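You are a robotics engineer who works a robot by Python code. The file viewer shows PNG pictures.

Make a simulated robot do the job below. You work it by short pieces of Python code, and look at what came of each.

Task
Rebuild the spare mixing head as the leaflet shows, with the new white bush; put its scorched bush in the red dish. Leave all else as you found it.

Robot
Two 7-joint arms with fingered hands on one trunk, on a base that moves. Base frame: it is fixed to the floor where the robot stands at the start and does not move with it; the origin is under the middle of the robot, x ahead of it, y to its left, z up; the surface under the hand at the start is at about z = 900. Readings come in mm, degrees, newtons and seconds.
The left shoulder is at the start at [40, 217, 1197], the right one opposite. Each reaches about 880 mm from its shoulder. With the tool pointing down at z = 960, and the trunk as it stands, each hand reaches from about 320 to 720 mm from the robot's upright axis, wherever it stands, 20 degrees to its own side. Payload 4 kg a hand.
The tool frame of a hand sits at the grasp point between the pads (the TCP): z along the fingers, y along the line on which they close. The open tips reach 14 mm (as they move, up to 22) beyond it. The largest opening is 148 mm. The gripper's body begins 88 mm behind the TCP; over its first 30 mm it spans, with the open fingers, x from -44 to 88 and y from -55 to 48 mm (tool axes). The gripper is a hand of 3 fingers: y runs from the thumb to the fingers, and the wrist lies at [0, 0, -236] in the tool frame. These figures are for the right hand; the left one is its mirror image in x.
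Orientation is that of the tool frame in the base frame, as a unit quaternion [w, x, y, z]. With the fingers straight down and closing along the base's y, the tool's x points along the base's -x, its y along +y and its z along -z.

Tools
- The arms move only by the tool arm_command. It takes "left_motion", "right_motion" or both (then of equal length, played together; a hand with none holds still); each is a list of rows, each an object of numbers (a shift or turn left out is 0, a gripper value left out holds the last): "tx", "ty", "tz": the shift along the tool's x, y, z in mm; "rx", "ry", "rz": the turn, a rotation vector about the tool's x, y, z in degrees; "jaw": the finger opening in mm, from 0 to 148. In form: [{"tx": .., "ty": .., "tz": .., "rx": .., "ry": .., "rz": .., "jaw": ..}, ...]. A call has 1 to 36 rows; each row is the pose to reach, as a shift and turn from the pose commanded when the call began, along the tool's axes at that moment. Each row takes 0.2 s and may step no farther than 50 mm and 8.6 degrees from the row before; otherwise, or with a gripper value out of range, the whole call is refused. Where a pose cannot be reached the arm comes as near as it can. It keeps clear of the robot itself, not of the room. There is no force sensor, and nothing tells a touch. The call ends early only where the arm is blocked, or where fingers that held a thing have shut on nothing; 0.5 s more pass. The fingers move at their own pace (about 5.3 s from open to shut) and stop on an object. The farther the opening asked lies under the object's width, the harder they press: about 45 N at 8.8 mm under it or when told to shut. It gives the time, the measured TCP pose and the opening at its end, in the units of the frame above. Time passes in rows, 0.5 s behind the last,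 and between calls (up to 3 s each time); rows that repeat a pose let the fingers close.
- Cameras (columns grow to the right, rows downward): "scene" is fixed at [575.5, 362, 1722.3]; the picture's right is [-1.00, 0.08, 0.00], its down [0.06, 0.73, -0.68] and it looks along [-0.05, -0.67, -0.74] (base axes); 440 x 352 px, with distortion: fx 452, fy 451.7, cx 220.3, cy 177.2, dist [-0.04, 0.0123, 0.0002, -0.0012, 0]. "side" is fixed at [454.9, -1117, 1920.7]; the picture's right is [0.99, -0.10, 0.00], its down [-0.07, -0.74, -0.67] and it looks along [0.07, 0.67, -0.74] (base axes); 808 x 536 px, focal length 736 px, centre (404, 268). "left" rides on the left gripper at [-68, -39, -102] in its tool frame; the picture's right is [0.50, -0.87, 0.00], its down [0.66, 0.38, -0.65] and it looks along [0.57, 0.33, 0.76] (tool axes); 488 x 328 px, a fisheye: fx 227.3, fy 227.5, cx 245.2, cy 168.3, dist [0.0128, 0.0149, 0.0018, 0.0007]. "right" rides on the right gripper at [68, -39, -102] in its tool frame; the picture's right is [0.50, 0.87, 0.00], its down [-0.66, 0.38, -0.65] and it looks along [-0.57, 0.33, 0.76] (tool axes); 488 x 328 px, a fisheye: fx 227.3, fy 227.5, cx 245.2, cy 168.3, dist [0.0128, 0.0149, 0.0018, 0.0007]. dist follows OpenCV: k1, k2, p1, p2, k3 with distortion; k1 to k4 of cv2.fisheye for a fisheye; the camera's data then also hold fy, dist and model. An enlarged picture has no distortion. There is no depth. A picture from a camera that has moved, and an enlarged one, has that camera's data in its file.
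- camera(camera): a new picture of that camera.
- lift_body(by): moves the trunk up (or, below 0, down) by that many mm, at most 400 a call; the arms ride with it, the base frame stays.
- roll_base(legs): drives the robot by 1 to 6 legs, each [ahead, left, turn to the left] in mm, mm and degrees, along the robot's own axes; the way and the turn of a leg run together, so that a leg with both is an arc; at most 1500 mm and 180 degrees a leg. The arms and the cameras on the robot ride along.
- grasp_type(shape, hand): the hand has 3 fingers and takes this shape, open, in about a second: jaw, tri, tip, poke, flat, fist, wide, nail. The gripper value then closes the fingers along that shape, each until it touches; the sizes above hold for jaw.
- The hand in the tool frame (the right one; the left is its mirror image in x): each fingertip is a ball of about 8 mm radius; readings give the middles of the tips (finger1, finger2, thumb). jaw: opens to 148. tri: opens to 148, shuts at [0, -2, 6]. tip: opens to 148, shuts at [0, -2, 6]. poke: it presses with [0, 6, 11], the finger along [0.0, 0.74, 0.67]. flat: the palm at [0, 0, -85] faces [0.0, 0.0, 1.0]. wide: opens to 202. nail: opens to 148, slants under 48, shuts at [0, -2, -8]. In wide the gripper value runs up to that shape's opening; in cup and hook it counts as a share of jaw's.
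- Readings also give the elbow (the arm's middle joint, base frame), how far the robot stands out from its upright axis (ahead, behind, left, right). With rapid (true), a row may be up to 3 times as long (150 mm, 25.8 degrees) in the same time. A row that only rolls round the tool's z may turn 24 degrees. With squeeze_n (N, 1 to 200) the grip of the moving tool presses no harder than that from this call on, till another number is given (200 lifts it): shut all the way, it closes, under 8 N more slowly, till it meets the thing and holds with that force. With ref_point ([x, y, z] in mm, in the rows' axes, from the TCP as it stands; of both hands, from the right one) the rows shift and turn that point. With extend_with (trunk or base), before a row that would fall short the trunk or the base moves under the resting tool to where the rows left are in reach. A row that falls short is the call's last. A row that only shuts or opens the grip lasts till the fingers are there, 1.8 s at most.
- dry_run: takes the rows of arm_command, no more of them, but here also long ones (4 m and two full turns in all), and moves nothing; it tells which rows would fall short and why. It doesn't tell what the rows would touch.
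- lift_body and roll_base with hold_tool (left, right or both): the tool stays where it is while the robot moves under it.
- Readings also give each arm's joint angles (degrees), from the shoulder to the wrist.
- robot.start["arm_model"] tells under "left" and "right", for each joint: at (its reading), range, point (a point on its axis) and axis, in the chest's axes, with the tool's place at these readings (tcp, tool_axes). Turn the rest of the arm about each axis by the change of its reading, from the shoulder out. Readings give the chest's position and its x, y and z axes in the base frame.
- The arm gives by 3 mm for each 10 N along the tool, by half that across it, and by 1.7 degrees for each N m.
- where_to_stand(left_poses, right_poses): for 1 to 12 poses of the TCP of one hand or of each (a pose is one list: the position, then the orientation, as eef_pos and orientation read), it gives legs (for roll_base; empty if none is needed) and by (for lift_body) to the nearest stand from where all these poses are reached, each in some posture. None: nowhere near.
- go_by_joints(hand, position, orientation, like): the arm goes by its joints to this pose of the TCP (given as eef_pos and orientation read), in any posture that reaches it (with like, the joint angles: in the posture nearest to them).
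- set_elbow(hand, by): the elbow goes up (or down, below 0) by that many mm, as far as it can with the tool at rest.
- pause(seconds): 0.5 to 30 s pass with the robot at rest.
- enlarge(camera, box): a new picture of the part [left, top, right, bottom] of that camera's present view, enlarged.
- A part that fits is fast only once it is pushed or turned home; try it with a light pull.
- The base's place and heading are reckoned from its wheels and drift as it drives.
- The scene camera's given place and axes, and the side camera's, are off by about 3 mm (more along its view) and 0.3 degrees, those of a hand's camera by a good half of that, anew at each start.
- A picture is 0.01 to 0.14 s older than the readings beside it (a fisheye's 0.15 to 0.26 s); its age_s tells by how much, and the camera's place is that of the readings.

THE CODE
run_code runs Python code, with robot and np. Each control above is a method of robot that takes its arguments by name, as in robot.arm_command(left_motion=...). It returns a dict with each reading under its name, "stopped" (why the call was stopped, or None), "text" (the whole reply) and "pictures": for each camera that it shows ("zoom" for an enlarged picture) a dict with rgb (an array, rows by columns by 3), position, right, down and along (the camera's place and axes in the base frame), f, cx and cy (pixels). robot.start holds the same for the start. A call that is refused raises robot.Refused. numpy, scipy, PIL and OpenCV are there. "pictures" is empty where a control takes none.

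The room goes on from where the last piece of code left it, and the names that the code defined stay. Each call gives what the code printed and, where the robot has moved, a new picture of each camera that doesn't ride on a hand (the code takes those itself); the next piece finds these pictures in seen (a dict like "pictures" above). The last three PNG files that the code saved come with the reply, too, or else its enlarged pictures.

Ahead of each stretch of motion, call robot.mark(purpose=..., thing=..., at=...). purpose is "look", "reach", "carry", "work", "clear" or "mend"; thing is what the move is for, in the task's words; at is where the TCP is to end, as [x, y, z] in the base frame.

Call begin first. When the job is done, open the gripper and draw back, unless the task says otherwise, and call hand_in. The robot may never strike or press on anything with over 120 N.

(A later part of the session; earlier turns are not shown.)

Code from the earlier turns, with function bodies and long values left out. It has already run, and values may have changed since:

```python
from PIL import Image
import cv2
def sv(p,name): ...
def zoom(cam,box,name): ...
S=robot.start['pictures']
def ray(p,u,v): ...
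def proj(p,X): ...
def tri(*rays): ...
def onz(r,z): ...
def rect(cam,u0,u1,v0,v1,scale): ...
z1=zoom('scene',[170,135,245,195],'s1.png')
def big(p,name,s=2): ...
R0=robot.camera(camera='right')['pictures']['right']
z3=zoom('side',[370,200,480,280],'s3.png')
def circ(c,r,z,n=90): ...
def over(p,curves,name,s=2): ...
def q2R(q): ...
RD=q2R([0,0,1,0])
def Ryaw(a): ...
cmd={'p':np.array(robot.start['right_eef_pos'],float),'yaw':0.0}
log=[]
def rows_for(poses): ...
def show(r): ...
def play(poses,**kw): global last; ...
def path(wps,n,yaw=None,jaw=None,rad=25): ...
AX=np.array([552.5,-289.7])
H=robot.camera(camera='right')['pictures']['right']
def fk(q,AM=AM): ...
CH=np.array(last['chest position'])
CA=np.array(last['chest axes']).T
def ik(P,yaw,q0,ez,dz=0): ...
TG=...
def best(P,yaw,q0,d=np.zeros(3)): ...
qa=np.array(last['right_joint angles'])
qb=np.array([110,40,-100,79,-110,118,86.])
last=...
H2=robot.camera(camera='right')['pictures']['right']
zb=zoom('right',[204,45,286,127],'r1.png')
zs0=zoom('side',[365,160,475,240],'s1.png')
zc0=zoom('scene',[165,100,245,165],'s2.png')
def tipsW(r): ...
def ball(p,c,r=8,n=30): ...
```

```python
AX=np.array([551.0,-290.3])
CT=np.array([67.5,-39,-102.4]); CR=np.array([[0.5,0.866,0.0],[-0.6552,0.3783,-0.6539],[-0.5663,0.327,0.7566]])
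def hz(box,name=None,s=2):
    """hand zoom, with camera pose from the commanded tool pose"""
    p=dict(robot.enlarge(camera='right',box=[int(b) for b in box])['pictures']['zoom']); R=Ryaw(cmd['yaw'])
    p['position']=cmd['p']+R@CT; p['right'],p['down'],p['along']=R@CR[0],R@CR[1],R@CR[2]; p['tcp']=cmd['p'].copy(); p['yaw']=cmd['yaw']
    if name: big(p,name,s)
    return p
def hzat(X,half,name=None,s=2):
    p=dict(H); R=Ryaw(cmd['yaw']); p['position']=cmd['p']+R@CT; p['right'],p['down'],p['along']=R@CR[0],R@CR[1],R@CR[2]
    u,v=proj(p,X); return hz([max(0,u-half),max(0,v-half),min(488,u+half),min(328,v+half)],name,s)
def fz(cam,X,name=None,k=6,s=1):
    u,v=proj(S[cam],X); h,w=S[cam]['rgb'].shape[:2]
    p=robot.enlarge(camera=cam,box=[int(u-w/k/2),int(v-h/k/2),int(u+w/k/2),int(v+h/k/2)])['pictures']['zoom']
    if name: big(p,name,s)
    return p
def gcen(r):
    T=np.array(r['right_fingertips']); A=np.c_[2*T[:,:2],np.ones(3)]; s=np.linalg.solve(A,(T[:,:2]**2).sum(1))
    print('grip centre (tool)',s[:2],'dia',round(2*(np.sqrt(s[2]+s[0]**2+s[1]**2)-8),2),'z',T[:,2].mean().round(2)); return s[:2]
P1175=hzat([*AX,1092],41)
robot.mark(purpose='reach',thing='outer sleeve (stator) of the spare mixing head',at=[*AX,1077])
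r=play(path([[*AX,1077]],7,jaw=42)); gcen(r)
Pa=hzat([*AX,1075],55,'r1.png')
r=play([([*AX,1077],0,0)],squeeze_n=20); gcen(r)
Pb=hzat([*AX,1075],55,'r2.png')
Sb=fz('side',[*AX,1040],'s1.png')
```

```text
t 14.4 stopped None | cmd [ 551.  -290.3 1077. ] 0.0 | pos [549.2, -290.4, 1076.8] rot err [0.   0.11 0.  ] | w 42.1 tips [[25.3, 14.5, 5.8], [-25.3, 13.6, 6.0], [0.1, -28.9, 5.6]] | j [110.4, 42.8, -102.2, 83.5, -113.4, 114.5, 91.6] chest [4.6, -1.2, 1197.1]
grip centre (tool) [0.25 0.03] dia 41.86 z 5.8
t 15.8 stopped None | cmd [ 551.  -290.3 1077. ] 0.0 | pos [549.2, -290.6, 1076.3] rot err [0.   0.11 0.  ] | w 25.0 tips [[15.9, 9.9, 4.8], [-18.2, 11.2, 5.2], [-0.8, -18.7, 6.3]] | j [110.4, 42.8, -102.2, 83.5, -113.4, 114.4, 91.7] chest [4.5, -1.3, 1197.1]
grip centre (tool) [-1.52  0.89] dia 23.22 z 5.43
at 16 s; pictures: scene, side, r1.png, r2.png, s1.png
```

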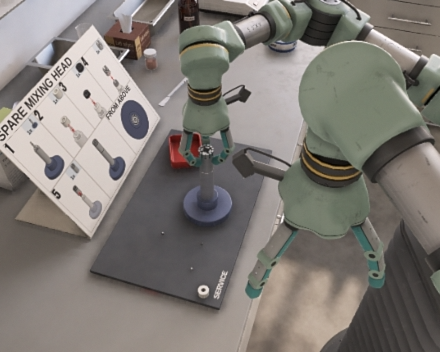

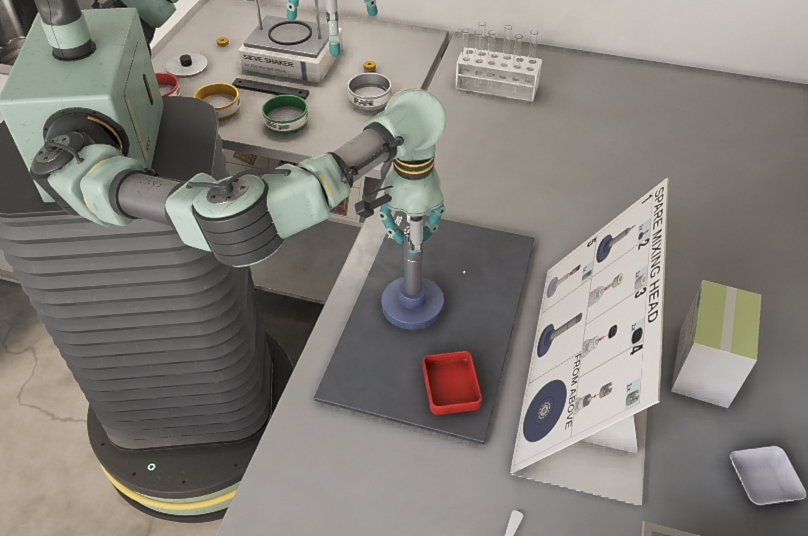

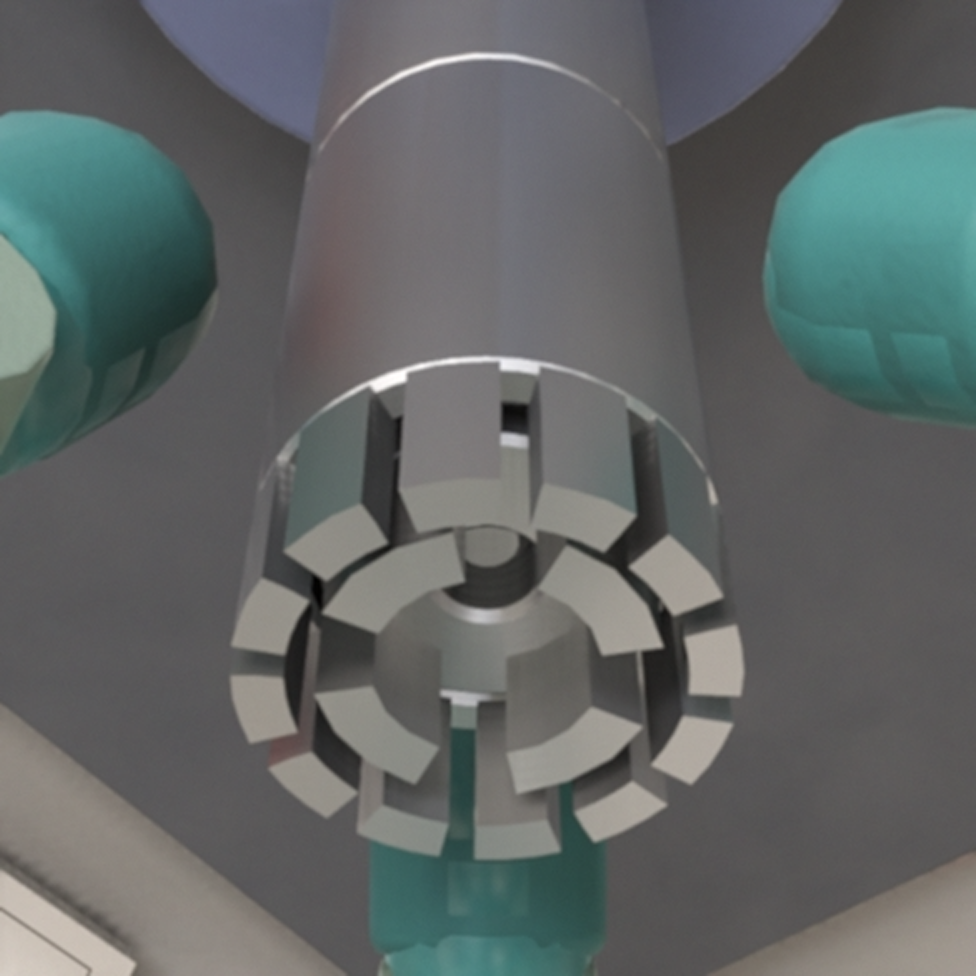

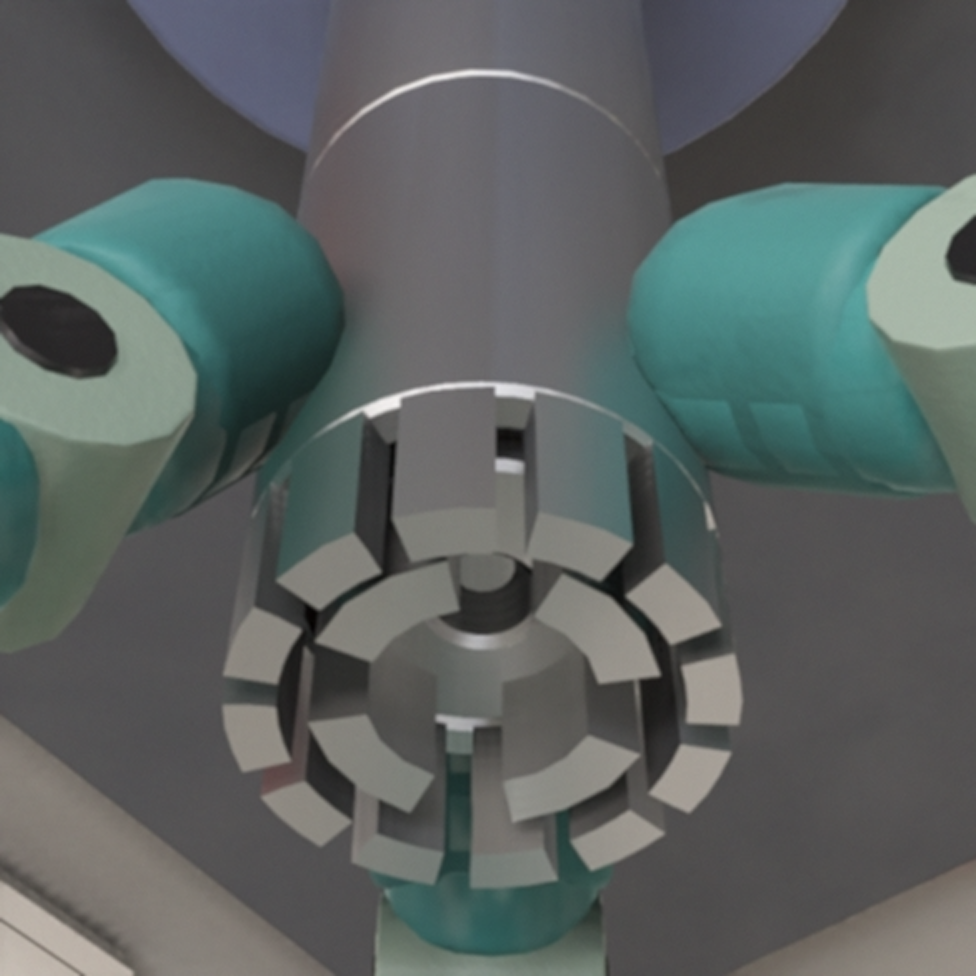

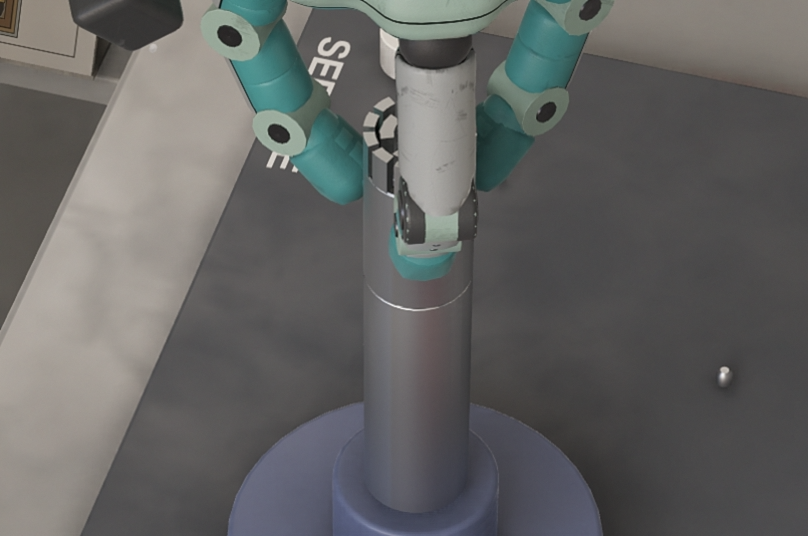

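```python
Pb2=hzat([*AX,1075],55)
print(cv2.phaseCorrelate(Pb['rgb'][...,0].astype(np.float32),Pb2['rgb'][...,0].astype(np.float32)))
robot.mark(purpose='work',thing='outer sleeve (stator): draw it off the head',at=[*AX,1081])
r=play(path([[*AX,1081]],3)); gcen(r)
Pc=hzat([*AX,1079],55,'r2.png')
Sc=fz('side',[*AX,1040],'s1.png')
```

```text
((-0.005543486480490856, -0.0014555024845606113), 1.0011035075683594)
t 16.9 stopped None | cmd [ 551.  -290.3 1081. ] 0.0 | pos [549.5, -290.7, 1077.0] rot err [0.23 0.34 0.11] | w 25.2 tips [[15.4, 9.1, 4.8], [-18.2, 11.2, 5.2], [-0.8, -18.7, 6.3]] | j [110.5, 42.7, -102.3, 83.3, -113.4, 114.6, 91.5] chest [4.9, -1.4, 1197.0]
grip centre (tool) [-2.    0.62] dia 22.71 z 5.43
at 17 s; pictures: scene, side, r2.png, s1.png
```

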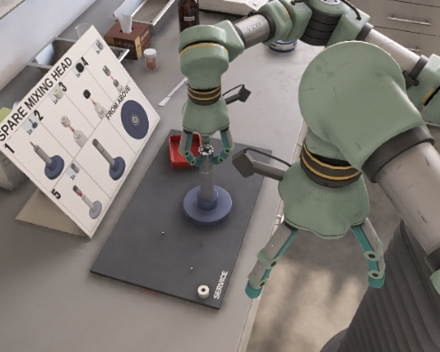

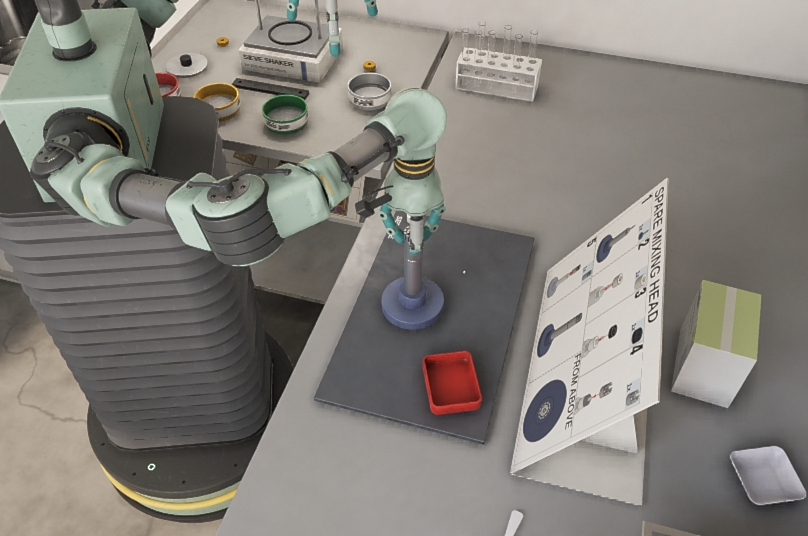

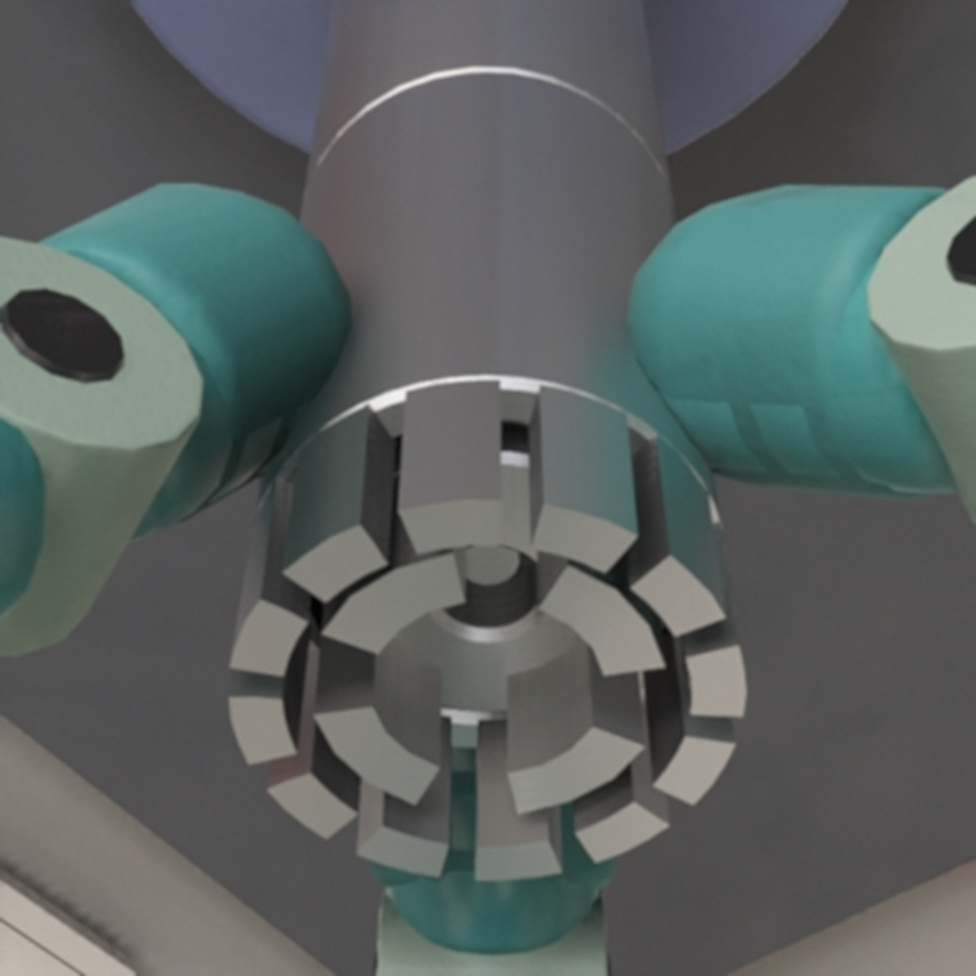

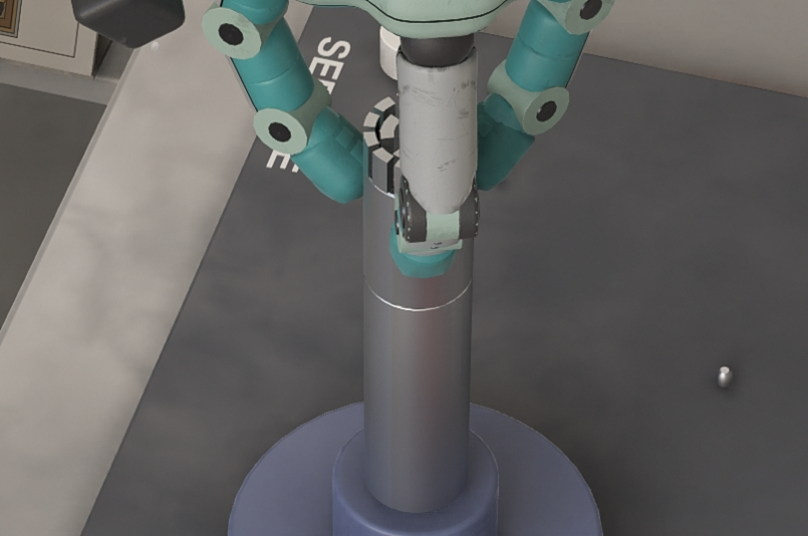

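```python
robot.mark(purpose='work',thing='outer sleeve (stator): unscrew it',at=[*AX,1078])
r=play(path([[*AX,1078]],5,yaw=40)); gcen(r)
Pd=hzat([*AX,1076],55,'r2.png')
Sd=fz('side',[*AX,1040],'s1.png'); Cd=fz('scene',[*AX,1060],'s2.png',s=2)
```

```text
t 18.5 stopped None | cmd [ 551.  -290.3 1078. ] 40.0 | pos [551.3, -290.2, 1077.4] rot err [ 0.07  0.15 -0.48] | w 23.7 tips [[14.3, 15.1, 4.4], [-19.2, 3.5, 4.3], [0.4, -18.0, 4.7]] | j [112.4, 42.3, -105.8, 83.1, -110.3, 111.8, 52.9] chest [7.1, -1.5, 1195.1]
grip centre (tool) [0.24 1.54] dia 23.07 z 4.47
at 19 s; pictures: scene, side, r2.png, s1.png, s2.png
```

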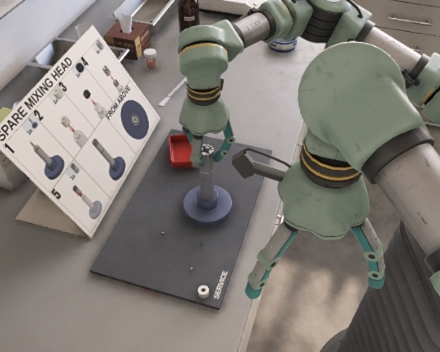

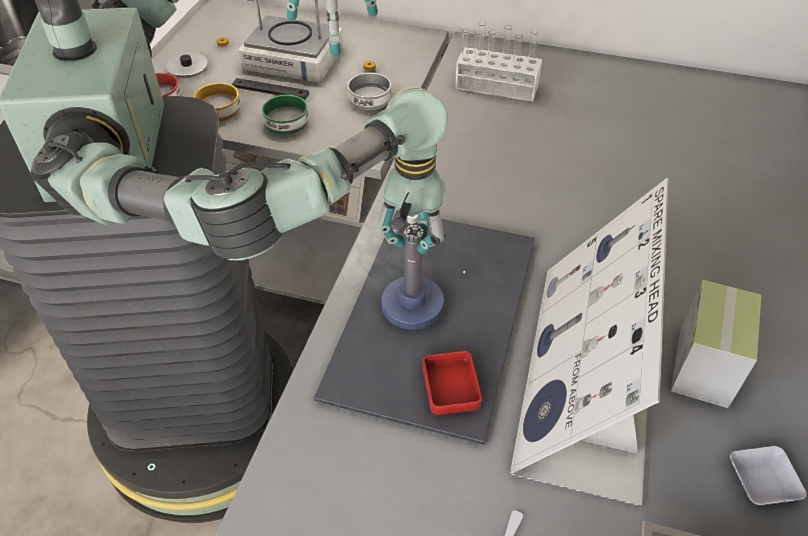

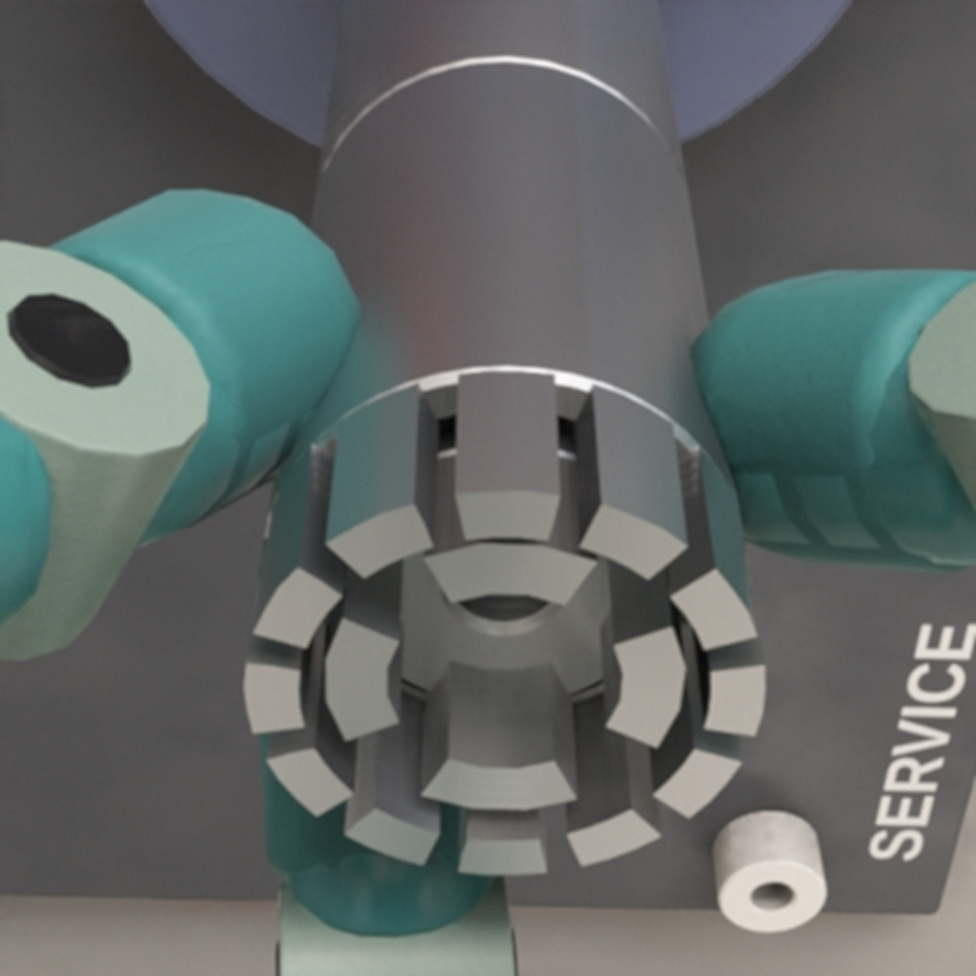

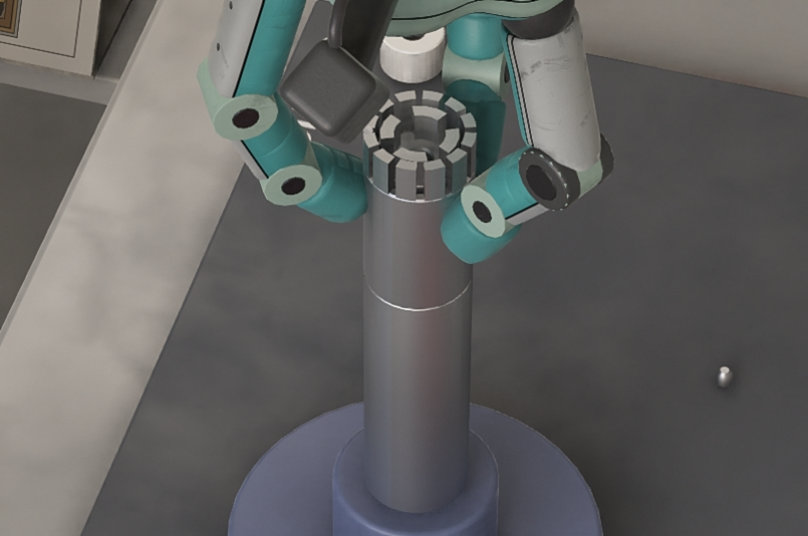

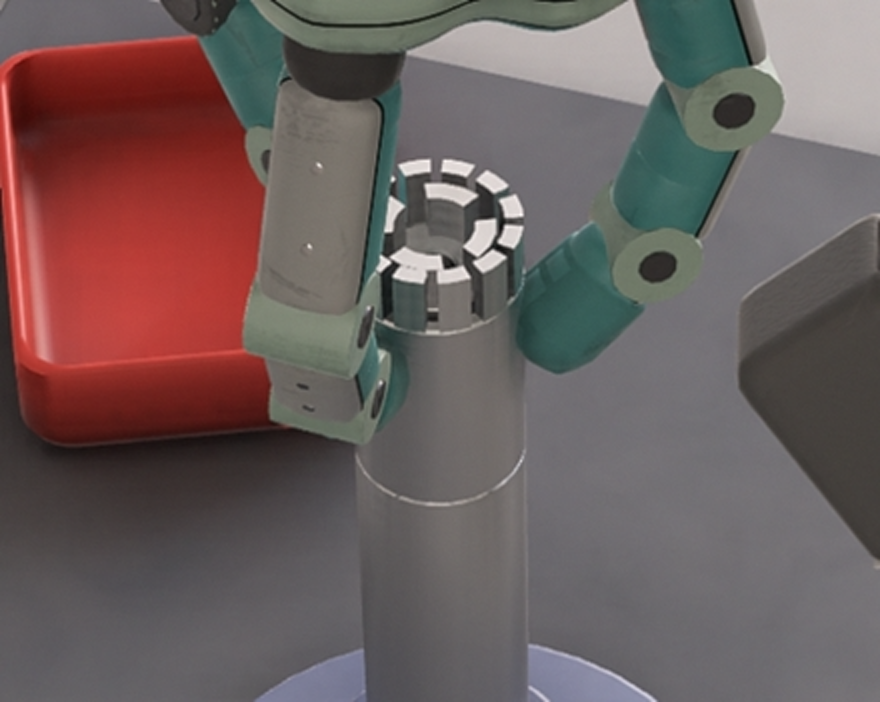

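```python
def topview(p,c,z,half=20,sc=12):
    xs=np.linspace(-half,half,2*half*sc)
    P=np.stack([c[0]+xs[None,:]+0*xs[:,None],c[1]-xs[:,None]+0*xs[None,:],z+0*xs[:,None]+0*xs[None,:]],-1)
    m=proj(p,P).astype(np.float32)-0.5
    return cv2.remap(p['rgb'],m[...,0],m[...,1],cv2.INTER_CUBIC)
Image.fromarray(np.vstack([np.hstack([topview(p,[554,-290],1092.7) for p in (z3,Sd)]),np.hstack([topview(p,[552.5,-290],1092.7) for p in (z1,Cd)])])).save('t1.png')
print(last['text'])
```

```text
t: 18.5
left_eef_pos: [448.4, 70.6, 1260.2]
left_orientation: [-0.001, -0.001, 1.0, 0.001]
left_grip_width: 148.0
left_shape: jaw
left_fingertips: [[-70.9, 41.2, 5.9], [71.5, 40.8, 6.3], [-0.2, -82.4, 5.8]]
left_joint angles: [128.1, 19.4, -91.6, 83.7, -102.8, 131.2, -69.5]
left_elbow: [323.2, 307.8, 1417.6]
right_eef_pos: [551.3, -290.2, 1077.4]
right_orientation: [-0.001, -0.338, 0.941, 0.001]
right_grip_width: 23.7
right_shape: jaw
right_fingertips: [[14.3, 15.1, 4.4], [-19.2, 3.5, 4.3], [0.4, -18.0, 4.7]]
right_joint angles: [112.4, 42.3, -105.8, 83.1, -110.3, 111.8, 52.9]
right_elbow: [313.3, -443.2, 1299.5]
right joints allow a turn about the tool's z of: [150.0, -220.0]
trunk travel left (down, up): [-368.0, 138.0]
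robot x, y, heading: [-2.9, 3.9, -0.1]
stands out: [604.0, 276.0, 374.0, 517.0]
chest position: [7.1, -1.5, 1195.1]
chest axes: [[1.0, 0.0002, -0.0054], [-0.0002, 1.0, 0.0008], [0.0054, -0.0008, 1.0]]
at 19 s; pictures: t1.png
```

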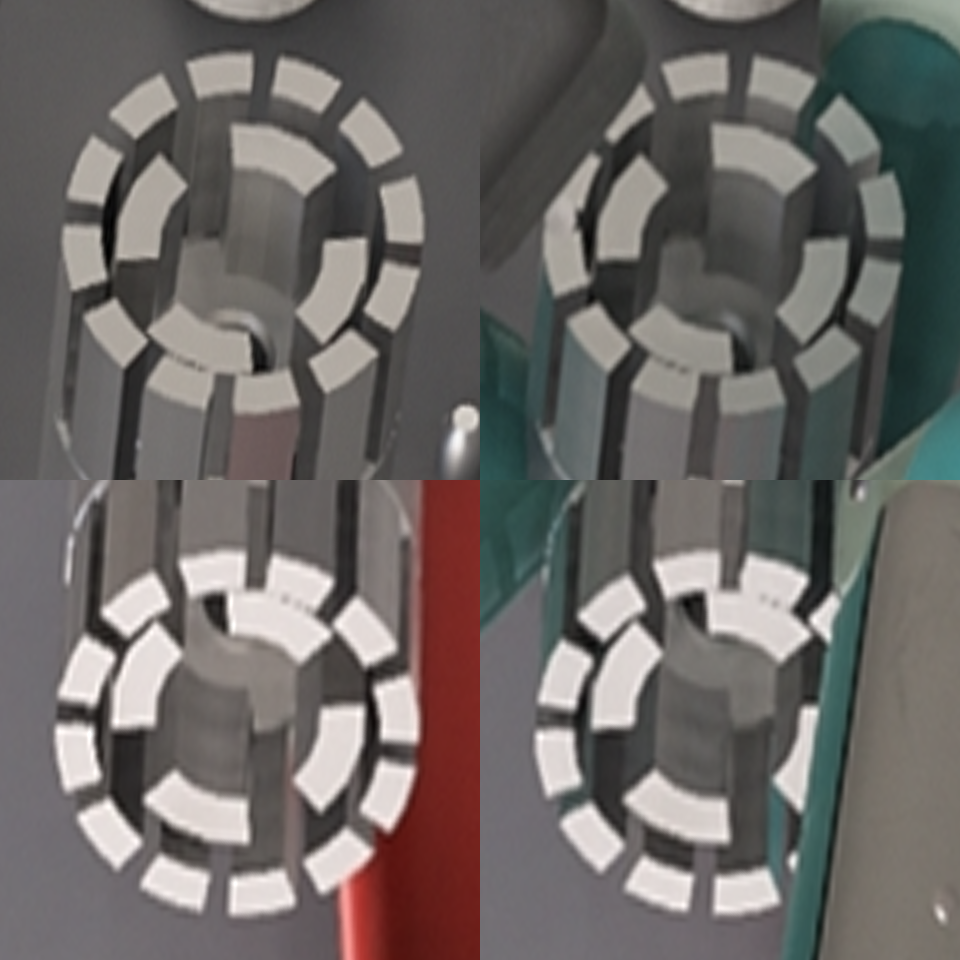

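```python
robot.mark(purpose='mend',thing='outer sleeve (stator): grip it square after the fingers slid',at=[*AX,1076])
r=play([([*AX,1078],40,38)]+path([[*AX,1076]],4,yaw=0,jaw=38)); gcen(r)
Pa=hzat([*AX,1074],55,'r1.png')
r=play([([*AX,1076],0,0)],squeeze_n=40); gcen(r)
Pb=hzat([*AX,1074],55,'r1.png')
robot.mark(purpose='work',thing='outer sleeve (stator): draw it off the head',at=[*AX,1086])
r=play(path([[*AX,1086]],5)); gcen(r)
Pc=hzat([*AX,1080],55,'r2.png')
Sc=fz('side',[*AX,1000],'s1.png',k=4)
```

```text
t 21.0 stopped None | cmd [ 551.  -290.3 1076. ] 0.0 | pos [552.1, -291.4, 1076.0] rot err [-0.11  0.23  0.11] | w 38.5 tips [[23.0, 12.9, 6.5], [-23.3, 12.7, 5.8], [0.0, -26.9, 6.1]] | j [110.2, 42.6, -102.1, 83.1, -113.7, 114.6, 91.4] chest [5.0, 0.1, 1195.8]
grip centre (tool) [-0.09 -0.3 ] dia 37.2 z 6.13
t 22.6 stopped None | cmd [ 551.  -290.3 1076. ] 0.0 | pos [550.2, -291.4, 1075.6] rot err [-0.11  0.23  0.11] | w 26.0 tips [[15.7, 10.5, 5.8], [-17.6, 11.0, 4.7], [0.2, -17.3, 4.6]] | j [110.1, 42.7, -102.1, 83.2, -113.7, 114.6, 91.4] chest [4.7, -0.1, 1195.8]
grip centre (tool) [-1.09  1.64] dia 21.96 z 5.03
t 24.1 stopped None | cmd [ 551.  -290.3 1086. ] 0.0 | pos [550.4, -292.5, 1076.5] rot err [-0.11  0.34  0.11] | w 26.1 tips [[15.7, 10.5, 5.8], [-17.6, 11.0, 4.7], [0.2, -17.3, 4.6]] | j [110.6, 42.7, -102.2, 83.5, -113.7, 115.1, 91.2] chest [8.5, -2.0, 1196.0]
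grip centre (tool) [-1.09  1.64] dia 21.96 z 5.03
at 25 s; pictures: scene, side, r1.png, r2.png, s1.png
```

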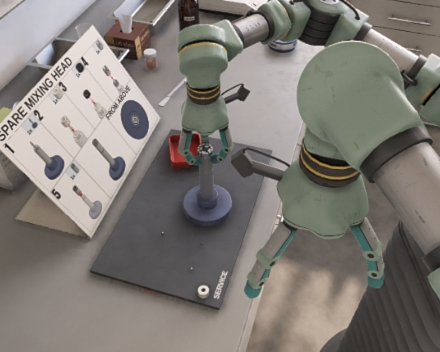

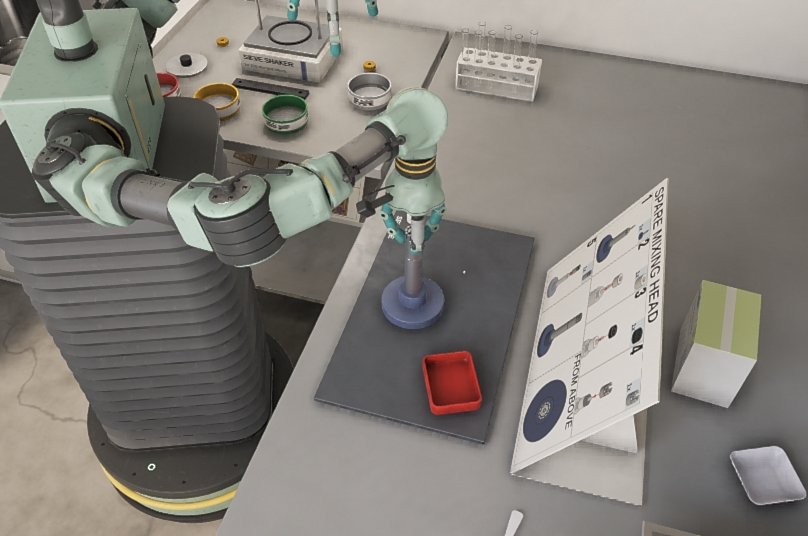

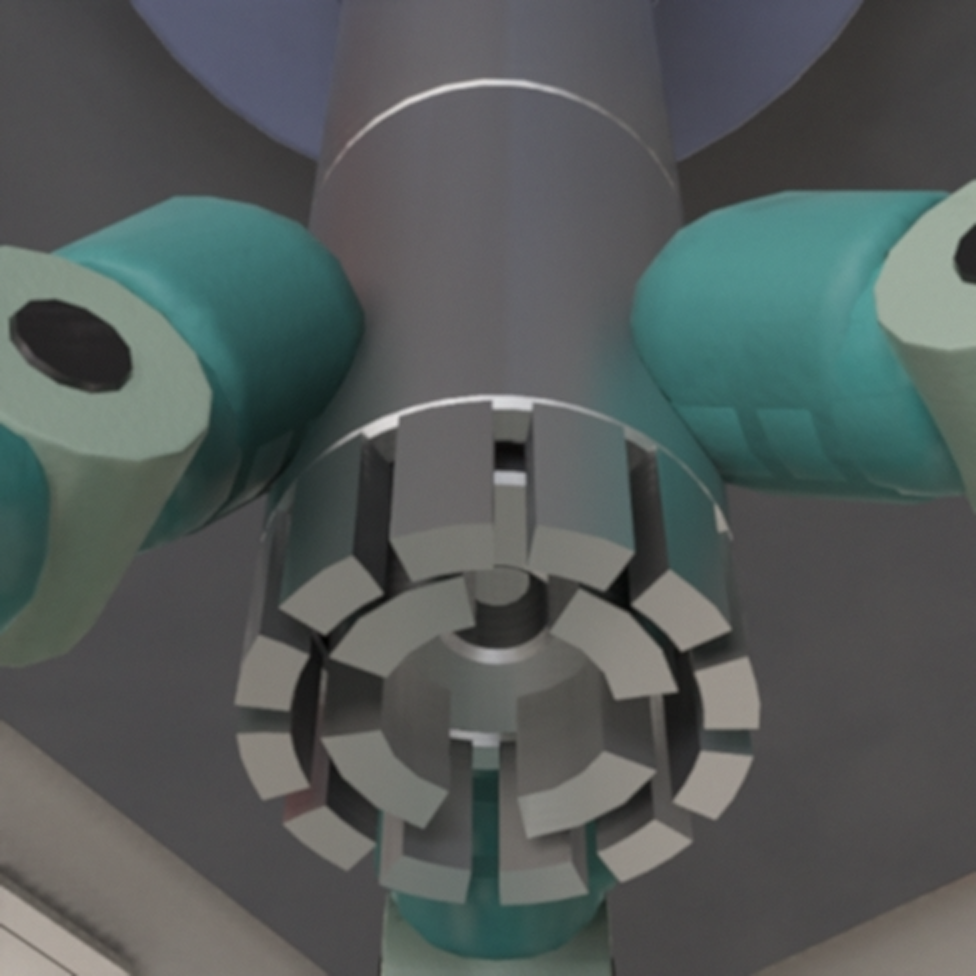

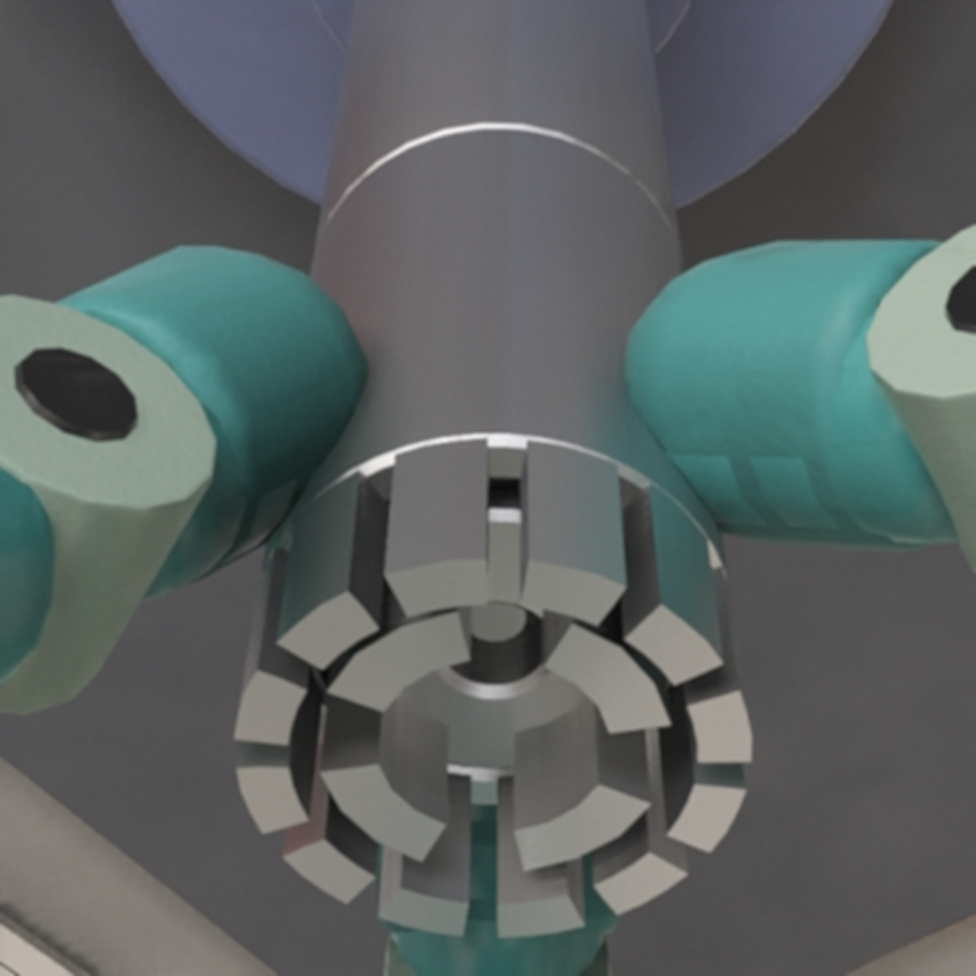

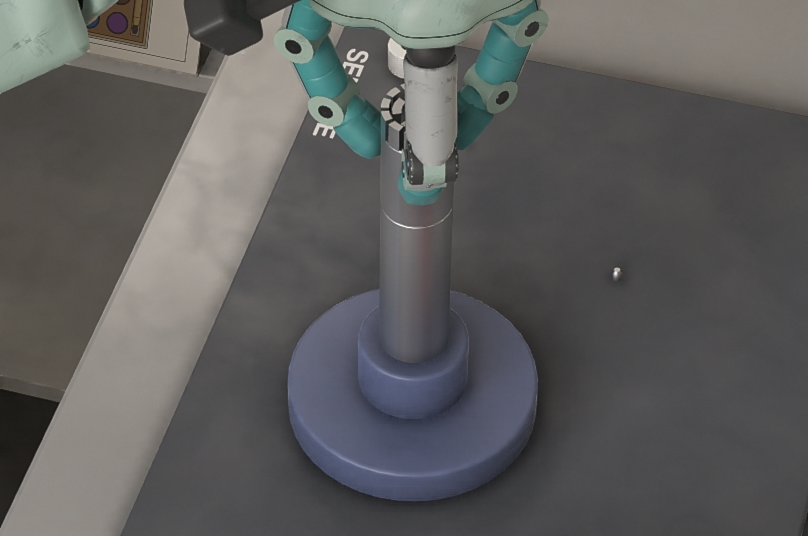

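```python
def teeth(p,c,z,r0,r1,n):
    """phase of the n-fold tooth pattern on the top face (deg)"""
    a=np.radians(np.arange(0,360,.5)); rs=np.linspace(r0,r1,5)
    P=np.stack([c[0]+np.outer(rs,np.cos(a)),c[1]+np.outer(rs,np.sin(a)),z+0*np.outer(rs,a)],-1)
    m=proj(p,P).astype(np.float32)-.5
    g=cv2.remap(p['rgb'][...,0].astype(np.float32),m[...,0],m[...,1],cv2.INTER_LINEAR).mean(0)
    F=((g-g.mean())*np.exp(1j*n*a)).sum(); return round(float(np.degrees(np.angle(F))/n%(360/n)),1),round(abs(F)/len(a),1)
CS=[552.3,-291.1]
print('start',teeth(z1,CS,1092.7,12.8,14.2,12),teeth(z1,CS,1092.7,7.8,10,4))
print('after twist',teeth(Cd,CS,1092.7,12.8,14.2,12))
Ce=fz('scene',[*AX,1060]);print('now',teeth(Ce,CS,1092.7,12.8,14.2,12),teeth(Ce,CS,1092.7,7.8,10,4))
robot.mark(purpose='work',thing='outer sleeve (stator): unscrew it',at=[*AX,1076.5])
r=play([([*AX,1080],0,None),([*AX,1076.5],2,None)]+[([*AX,1076.5],a,None) for a in (9,18,28,37,43,45)]); gcen(r)
Pd=hzat([*AX,1076],55,'r2.png')
Sd=fz('side',[*AX,1040],'s1.png'); Cd=fz('scene',[*AX,1060],'s2.png',s=2)
print('now',teeth(Cd,CS,1092.7,12.8,14.2,12),teeth(Cd,CS,1092.7,7.8,10,4))
```

```text
start (8.1, np.float64(32.8)) (68.1, np.float64(31.3))
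after twist (10.4, np.float64(20.9))
now (28.3, np.float64(9.2)) (67.8, np.float64(16.1))
t 27.2 stopped None | cmd [ 551.  -290.3 1076.5] 45.0 | pos [553.7, -288.5, 1075.1] rot err [ 0.34 -0.23 -0.59] | w 25.7 tips [[13.2, 8.8, 3.6], [-21.6, 5.2, 5.2], [-0.4, -16.9, 3.9]] | j [112.2, 42.4, -105.5, 83.5, -110.1, 111.1, 48.5] chest [6.8, -0.6, 1196.4]
grip centre (tool) [-3.6   1.24] dia 20.85 z 4.23
now (3.4, np.float64(4.6)) (14.4, np.float64(8.9))
at 27 s; pictures: scene, side, r2.png, s1.png, s2.png
```

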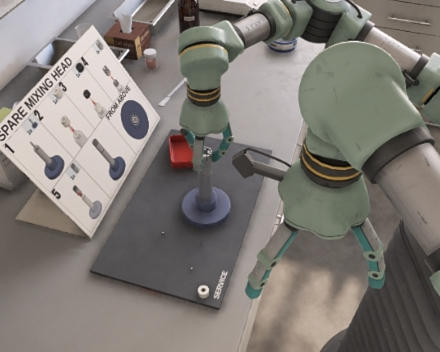

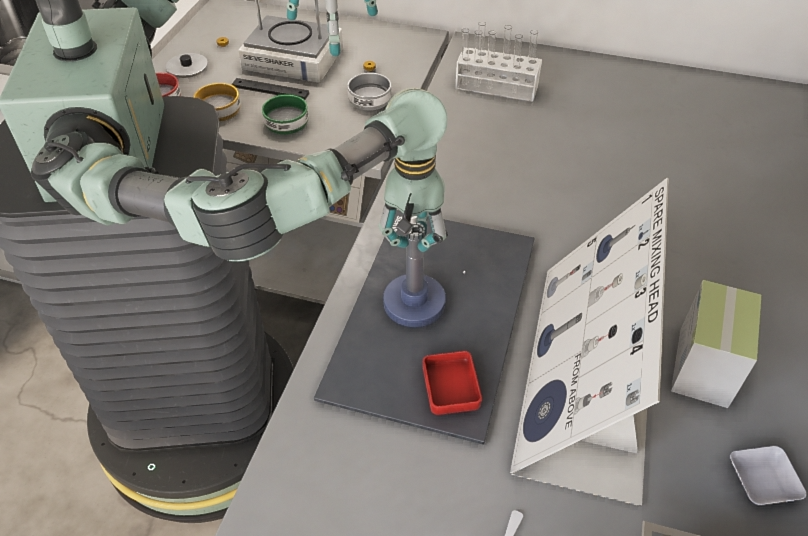

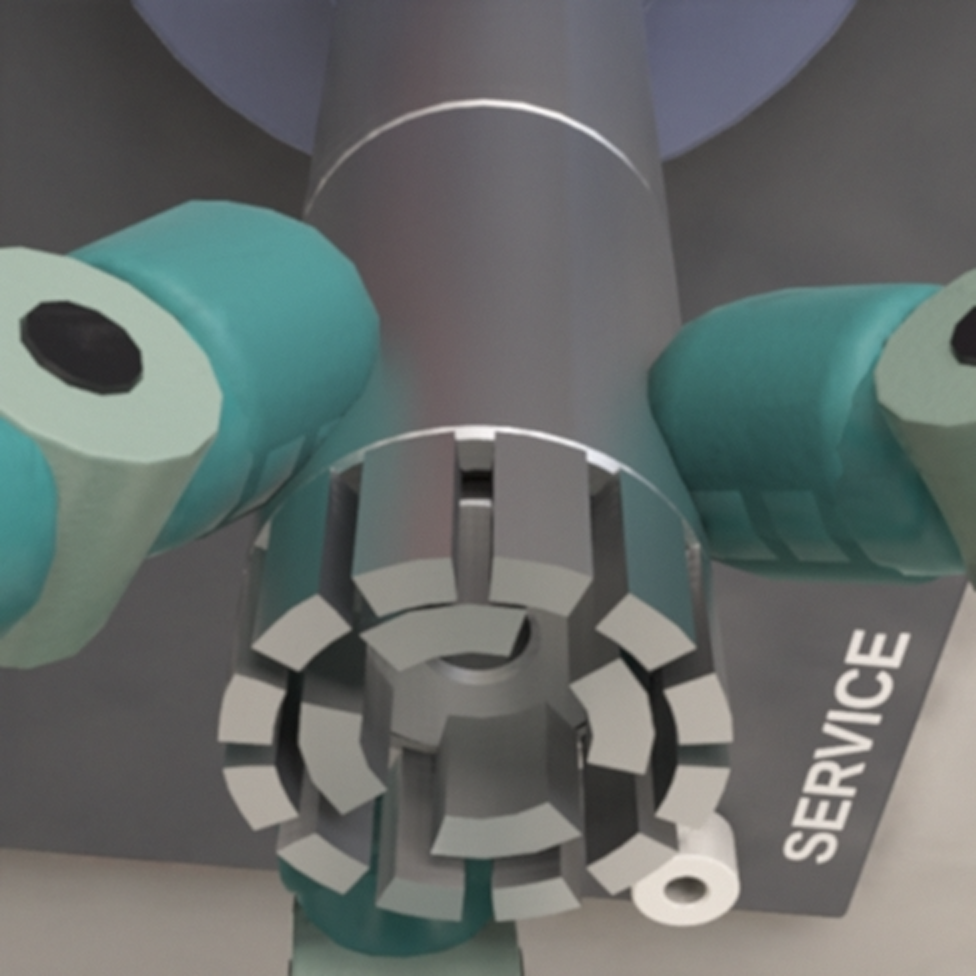

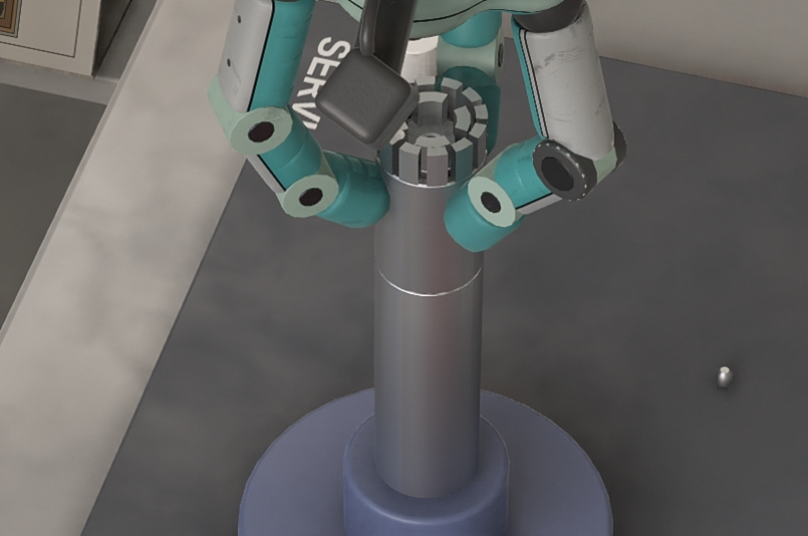

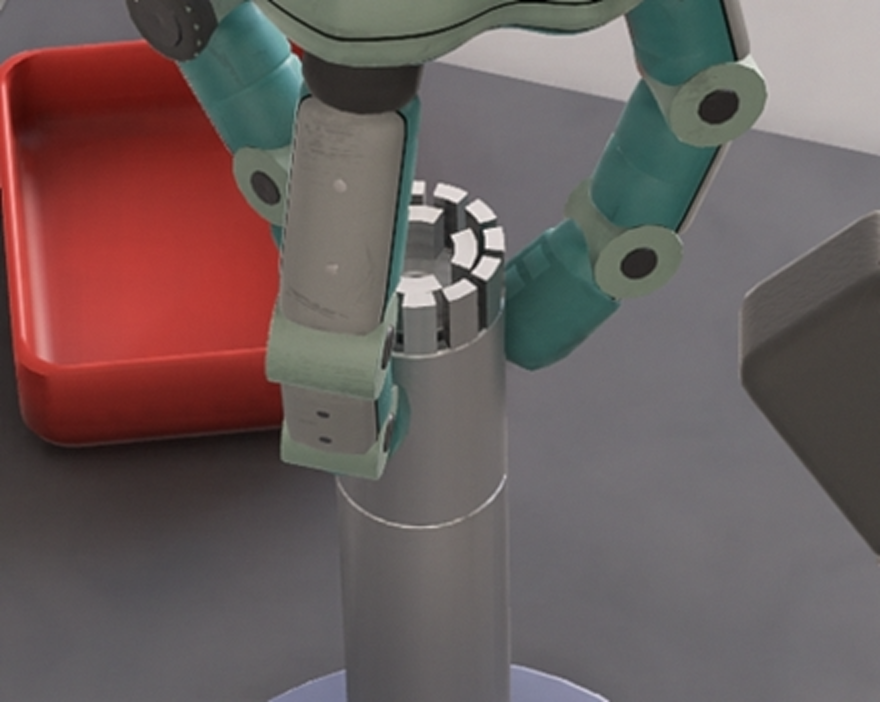

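```python
from scipy.optimize import minimize
def fitteeth(p,c0,z,R=5):
    bestv=None
    for dx in np.arange(-R,R+.1,.5):
        for dy in np.arange(-R,R+.1,.5):
            c=[c0[0]+dx,c0[1]+dy]; v=teeth(p,c,z,12.3,14.7,12)[1]+.5*teeth(p,c,z,7.5,10.3,4)[1]
            if bestv is None or v>bestv[0]: bestv=(v,c)
    c=bestv[1]; return np.round(c,1),teeth(p,c,z,12.3,14.7,12),teeth(p,c,z,7.5,10.3,4)
ims=[]
for nm,p,z in (('start',P1175,1092.7),('regrip',Pb,1092.7),('pull',Pc,1101.7),('now',Pd,1093.5)):
    f=fitteeth(p,[552,-289],z); print(nm,f); ims.append(topview(p,f[0],z))
Image.fromarray(np.hstack(ims)).save('t1.png')
```

```text
start (array([ 549.5, -290. ]), (7.6, np.float64(19.8)), (68.0, np.float64(19.9)))
regrip (array([ 553.5, -288. ]), (11.4, np.float64(12.1)), (67.1, np.float64(18.3)))
pull (array([ 553.5, -288.5]), (11.5, np.float64(12.2)), (67.1, np.float64(21.4)))
now (array([ 553.5, -285. ]), (0.1, np.float64(16.4)), (86.7, np.float64(19.6)))
at 27 s; pictures: t1.png
```

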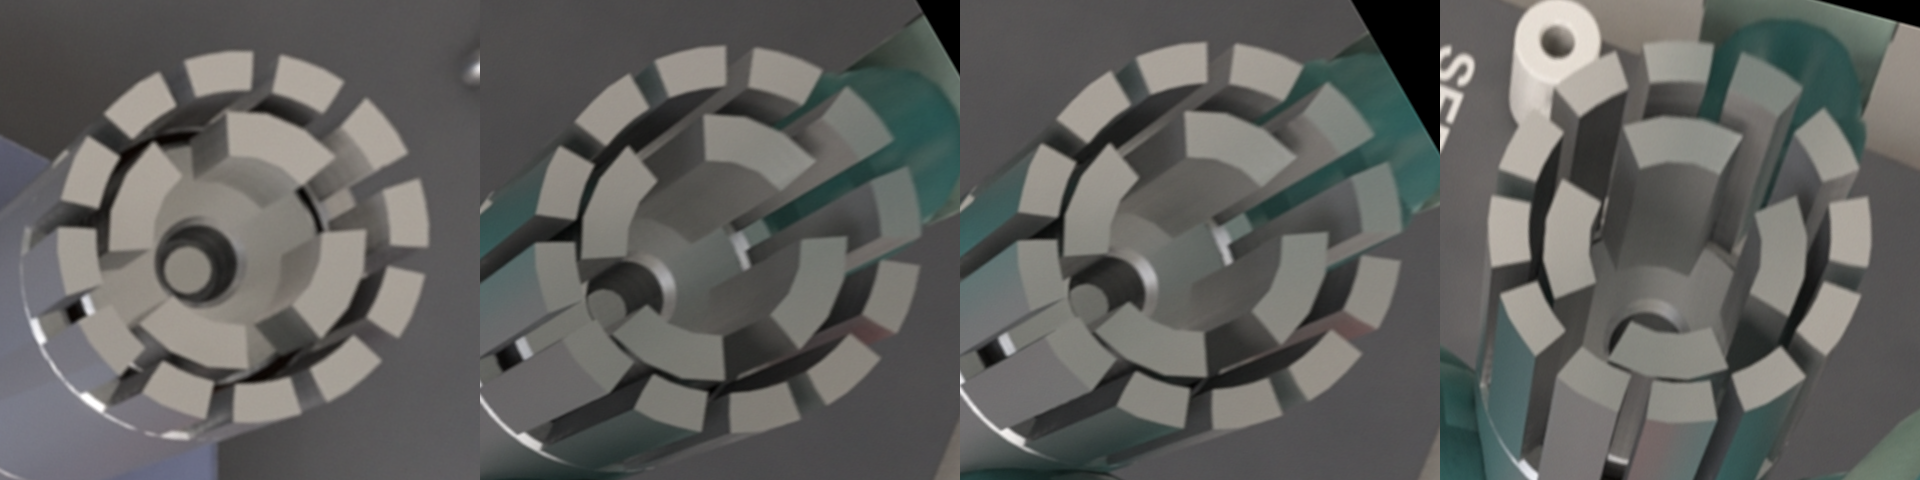

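```python
AX0=AX.copy(); AX=np.array([553.8,-286.2])
robot.mark(purpose='work',thing='outer sleeve (stator): unscrew it clockwise',at=[*AX,1076])
ps=[]
for a,u in ((41,.25),(32,.6),(21,.9),(10,1),(-1,1),(-12,1),(-21,1),(-25,1)):
    ps.append(([*(AX0+(AX-AX0)*u),1076],a,None))
r=play(ps); gcen(r)
Pd=hzat([*AX,1076],55,'r2.png')
Sd=fz('side',[*AX0,1040],'s1.png'); Cd=fz('scene',[*AX0,1060],'s2.png',s=2)
print(fitteeth(Pd,AX,1092.7))
```

```text
t 28.9 stopped stopped in row 3 (right hand): the held thing left the tool; the commanded pose is now the measured one | cmd [ 553.8 -286.2 1076. ] -25.0 | pos [559.8, -286.3, 1085.7] rot err [ 0.24 -0.54 47.48] | w 0.2 tips [[8.3, -11.6, 3.8], [12.3, 8.4, -3.4], [0.6, 3.4, 3.2]] | j [111.9, 41.2, -103.6, 81.0, -111.7, 113.6, 68.4] chest [7.1, -0.8, 1196.3]
t: 28.9
left_eef_pos: [449.0, 72.1, 1260.2]
left_orientation: [-0.002, -0.001, 1.0, 0.001]
left_grip_width: 148.0
left_shape: jaw
left_fingertips: [[-70.9, 41.2, 5.9], [71.5, 40.8, 6.3], [-0.2, -82.4, 5.8]]
left_joint angles: [128.1, 19.4, -91.6, 83.7, -102.8, 131.3, -69.4]
left_elbow: [319.6, 307.4, 1412.9]
right_eef_pos: [559.8, -286.3, 1085.7]
right_orientation: [0.004, -0.195, 0.981, 0.003]
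right_grip_width: 0.2
right_shape: jaw
right_fingertips: [[8.3, -11.6, 3.8], [12.3, 8.4, -3.4], [0.6, 3.4, 3.2]]
right_joint angles: [111.9, 41.2, -103.6, 81.0, -111.7, 113.6, 68.4]
right_elbow: [316.4, -435.7, 1302.8]
right joints allow a turn about the tool's z of: [130.0, -240.0]
trunk travel left (down, up): [-368.0, 138.0]
robot x, y, heading: [-3.0, 3.9, -0.1]
stands out: [610.0, 276.0, 373.0, 511.0]
chest position: [7.1, -0.8, 1196.3]
chest axes: [[1.0, 0.0, -0.0061], [0.0, 1.0, 0.0009], [0.0061, -0.0009, 1.0]]
stopped in row 3 (right hand): the held thing left the tool; the commanded pose is now the measured one
grip centre (tool) [ 9.59 -1.46] dia 4.45 z 1.2
(array([ 549.3, -289.7]), (8.6, np.float64(5.5)), (24.7, np.float64(7.5)))
at 30 s; pictures: scene, side, r2.png, s1.png, s2.png
```

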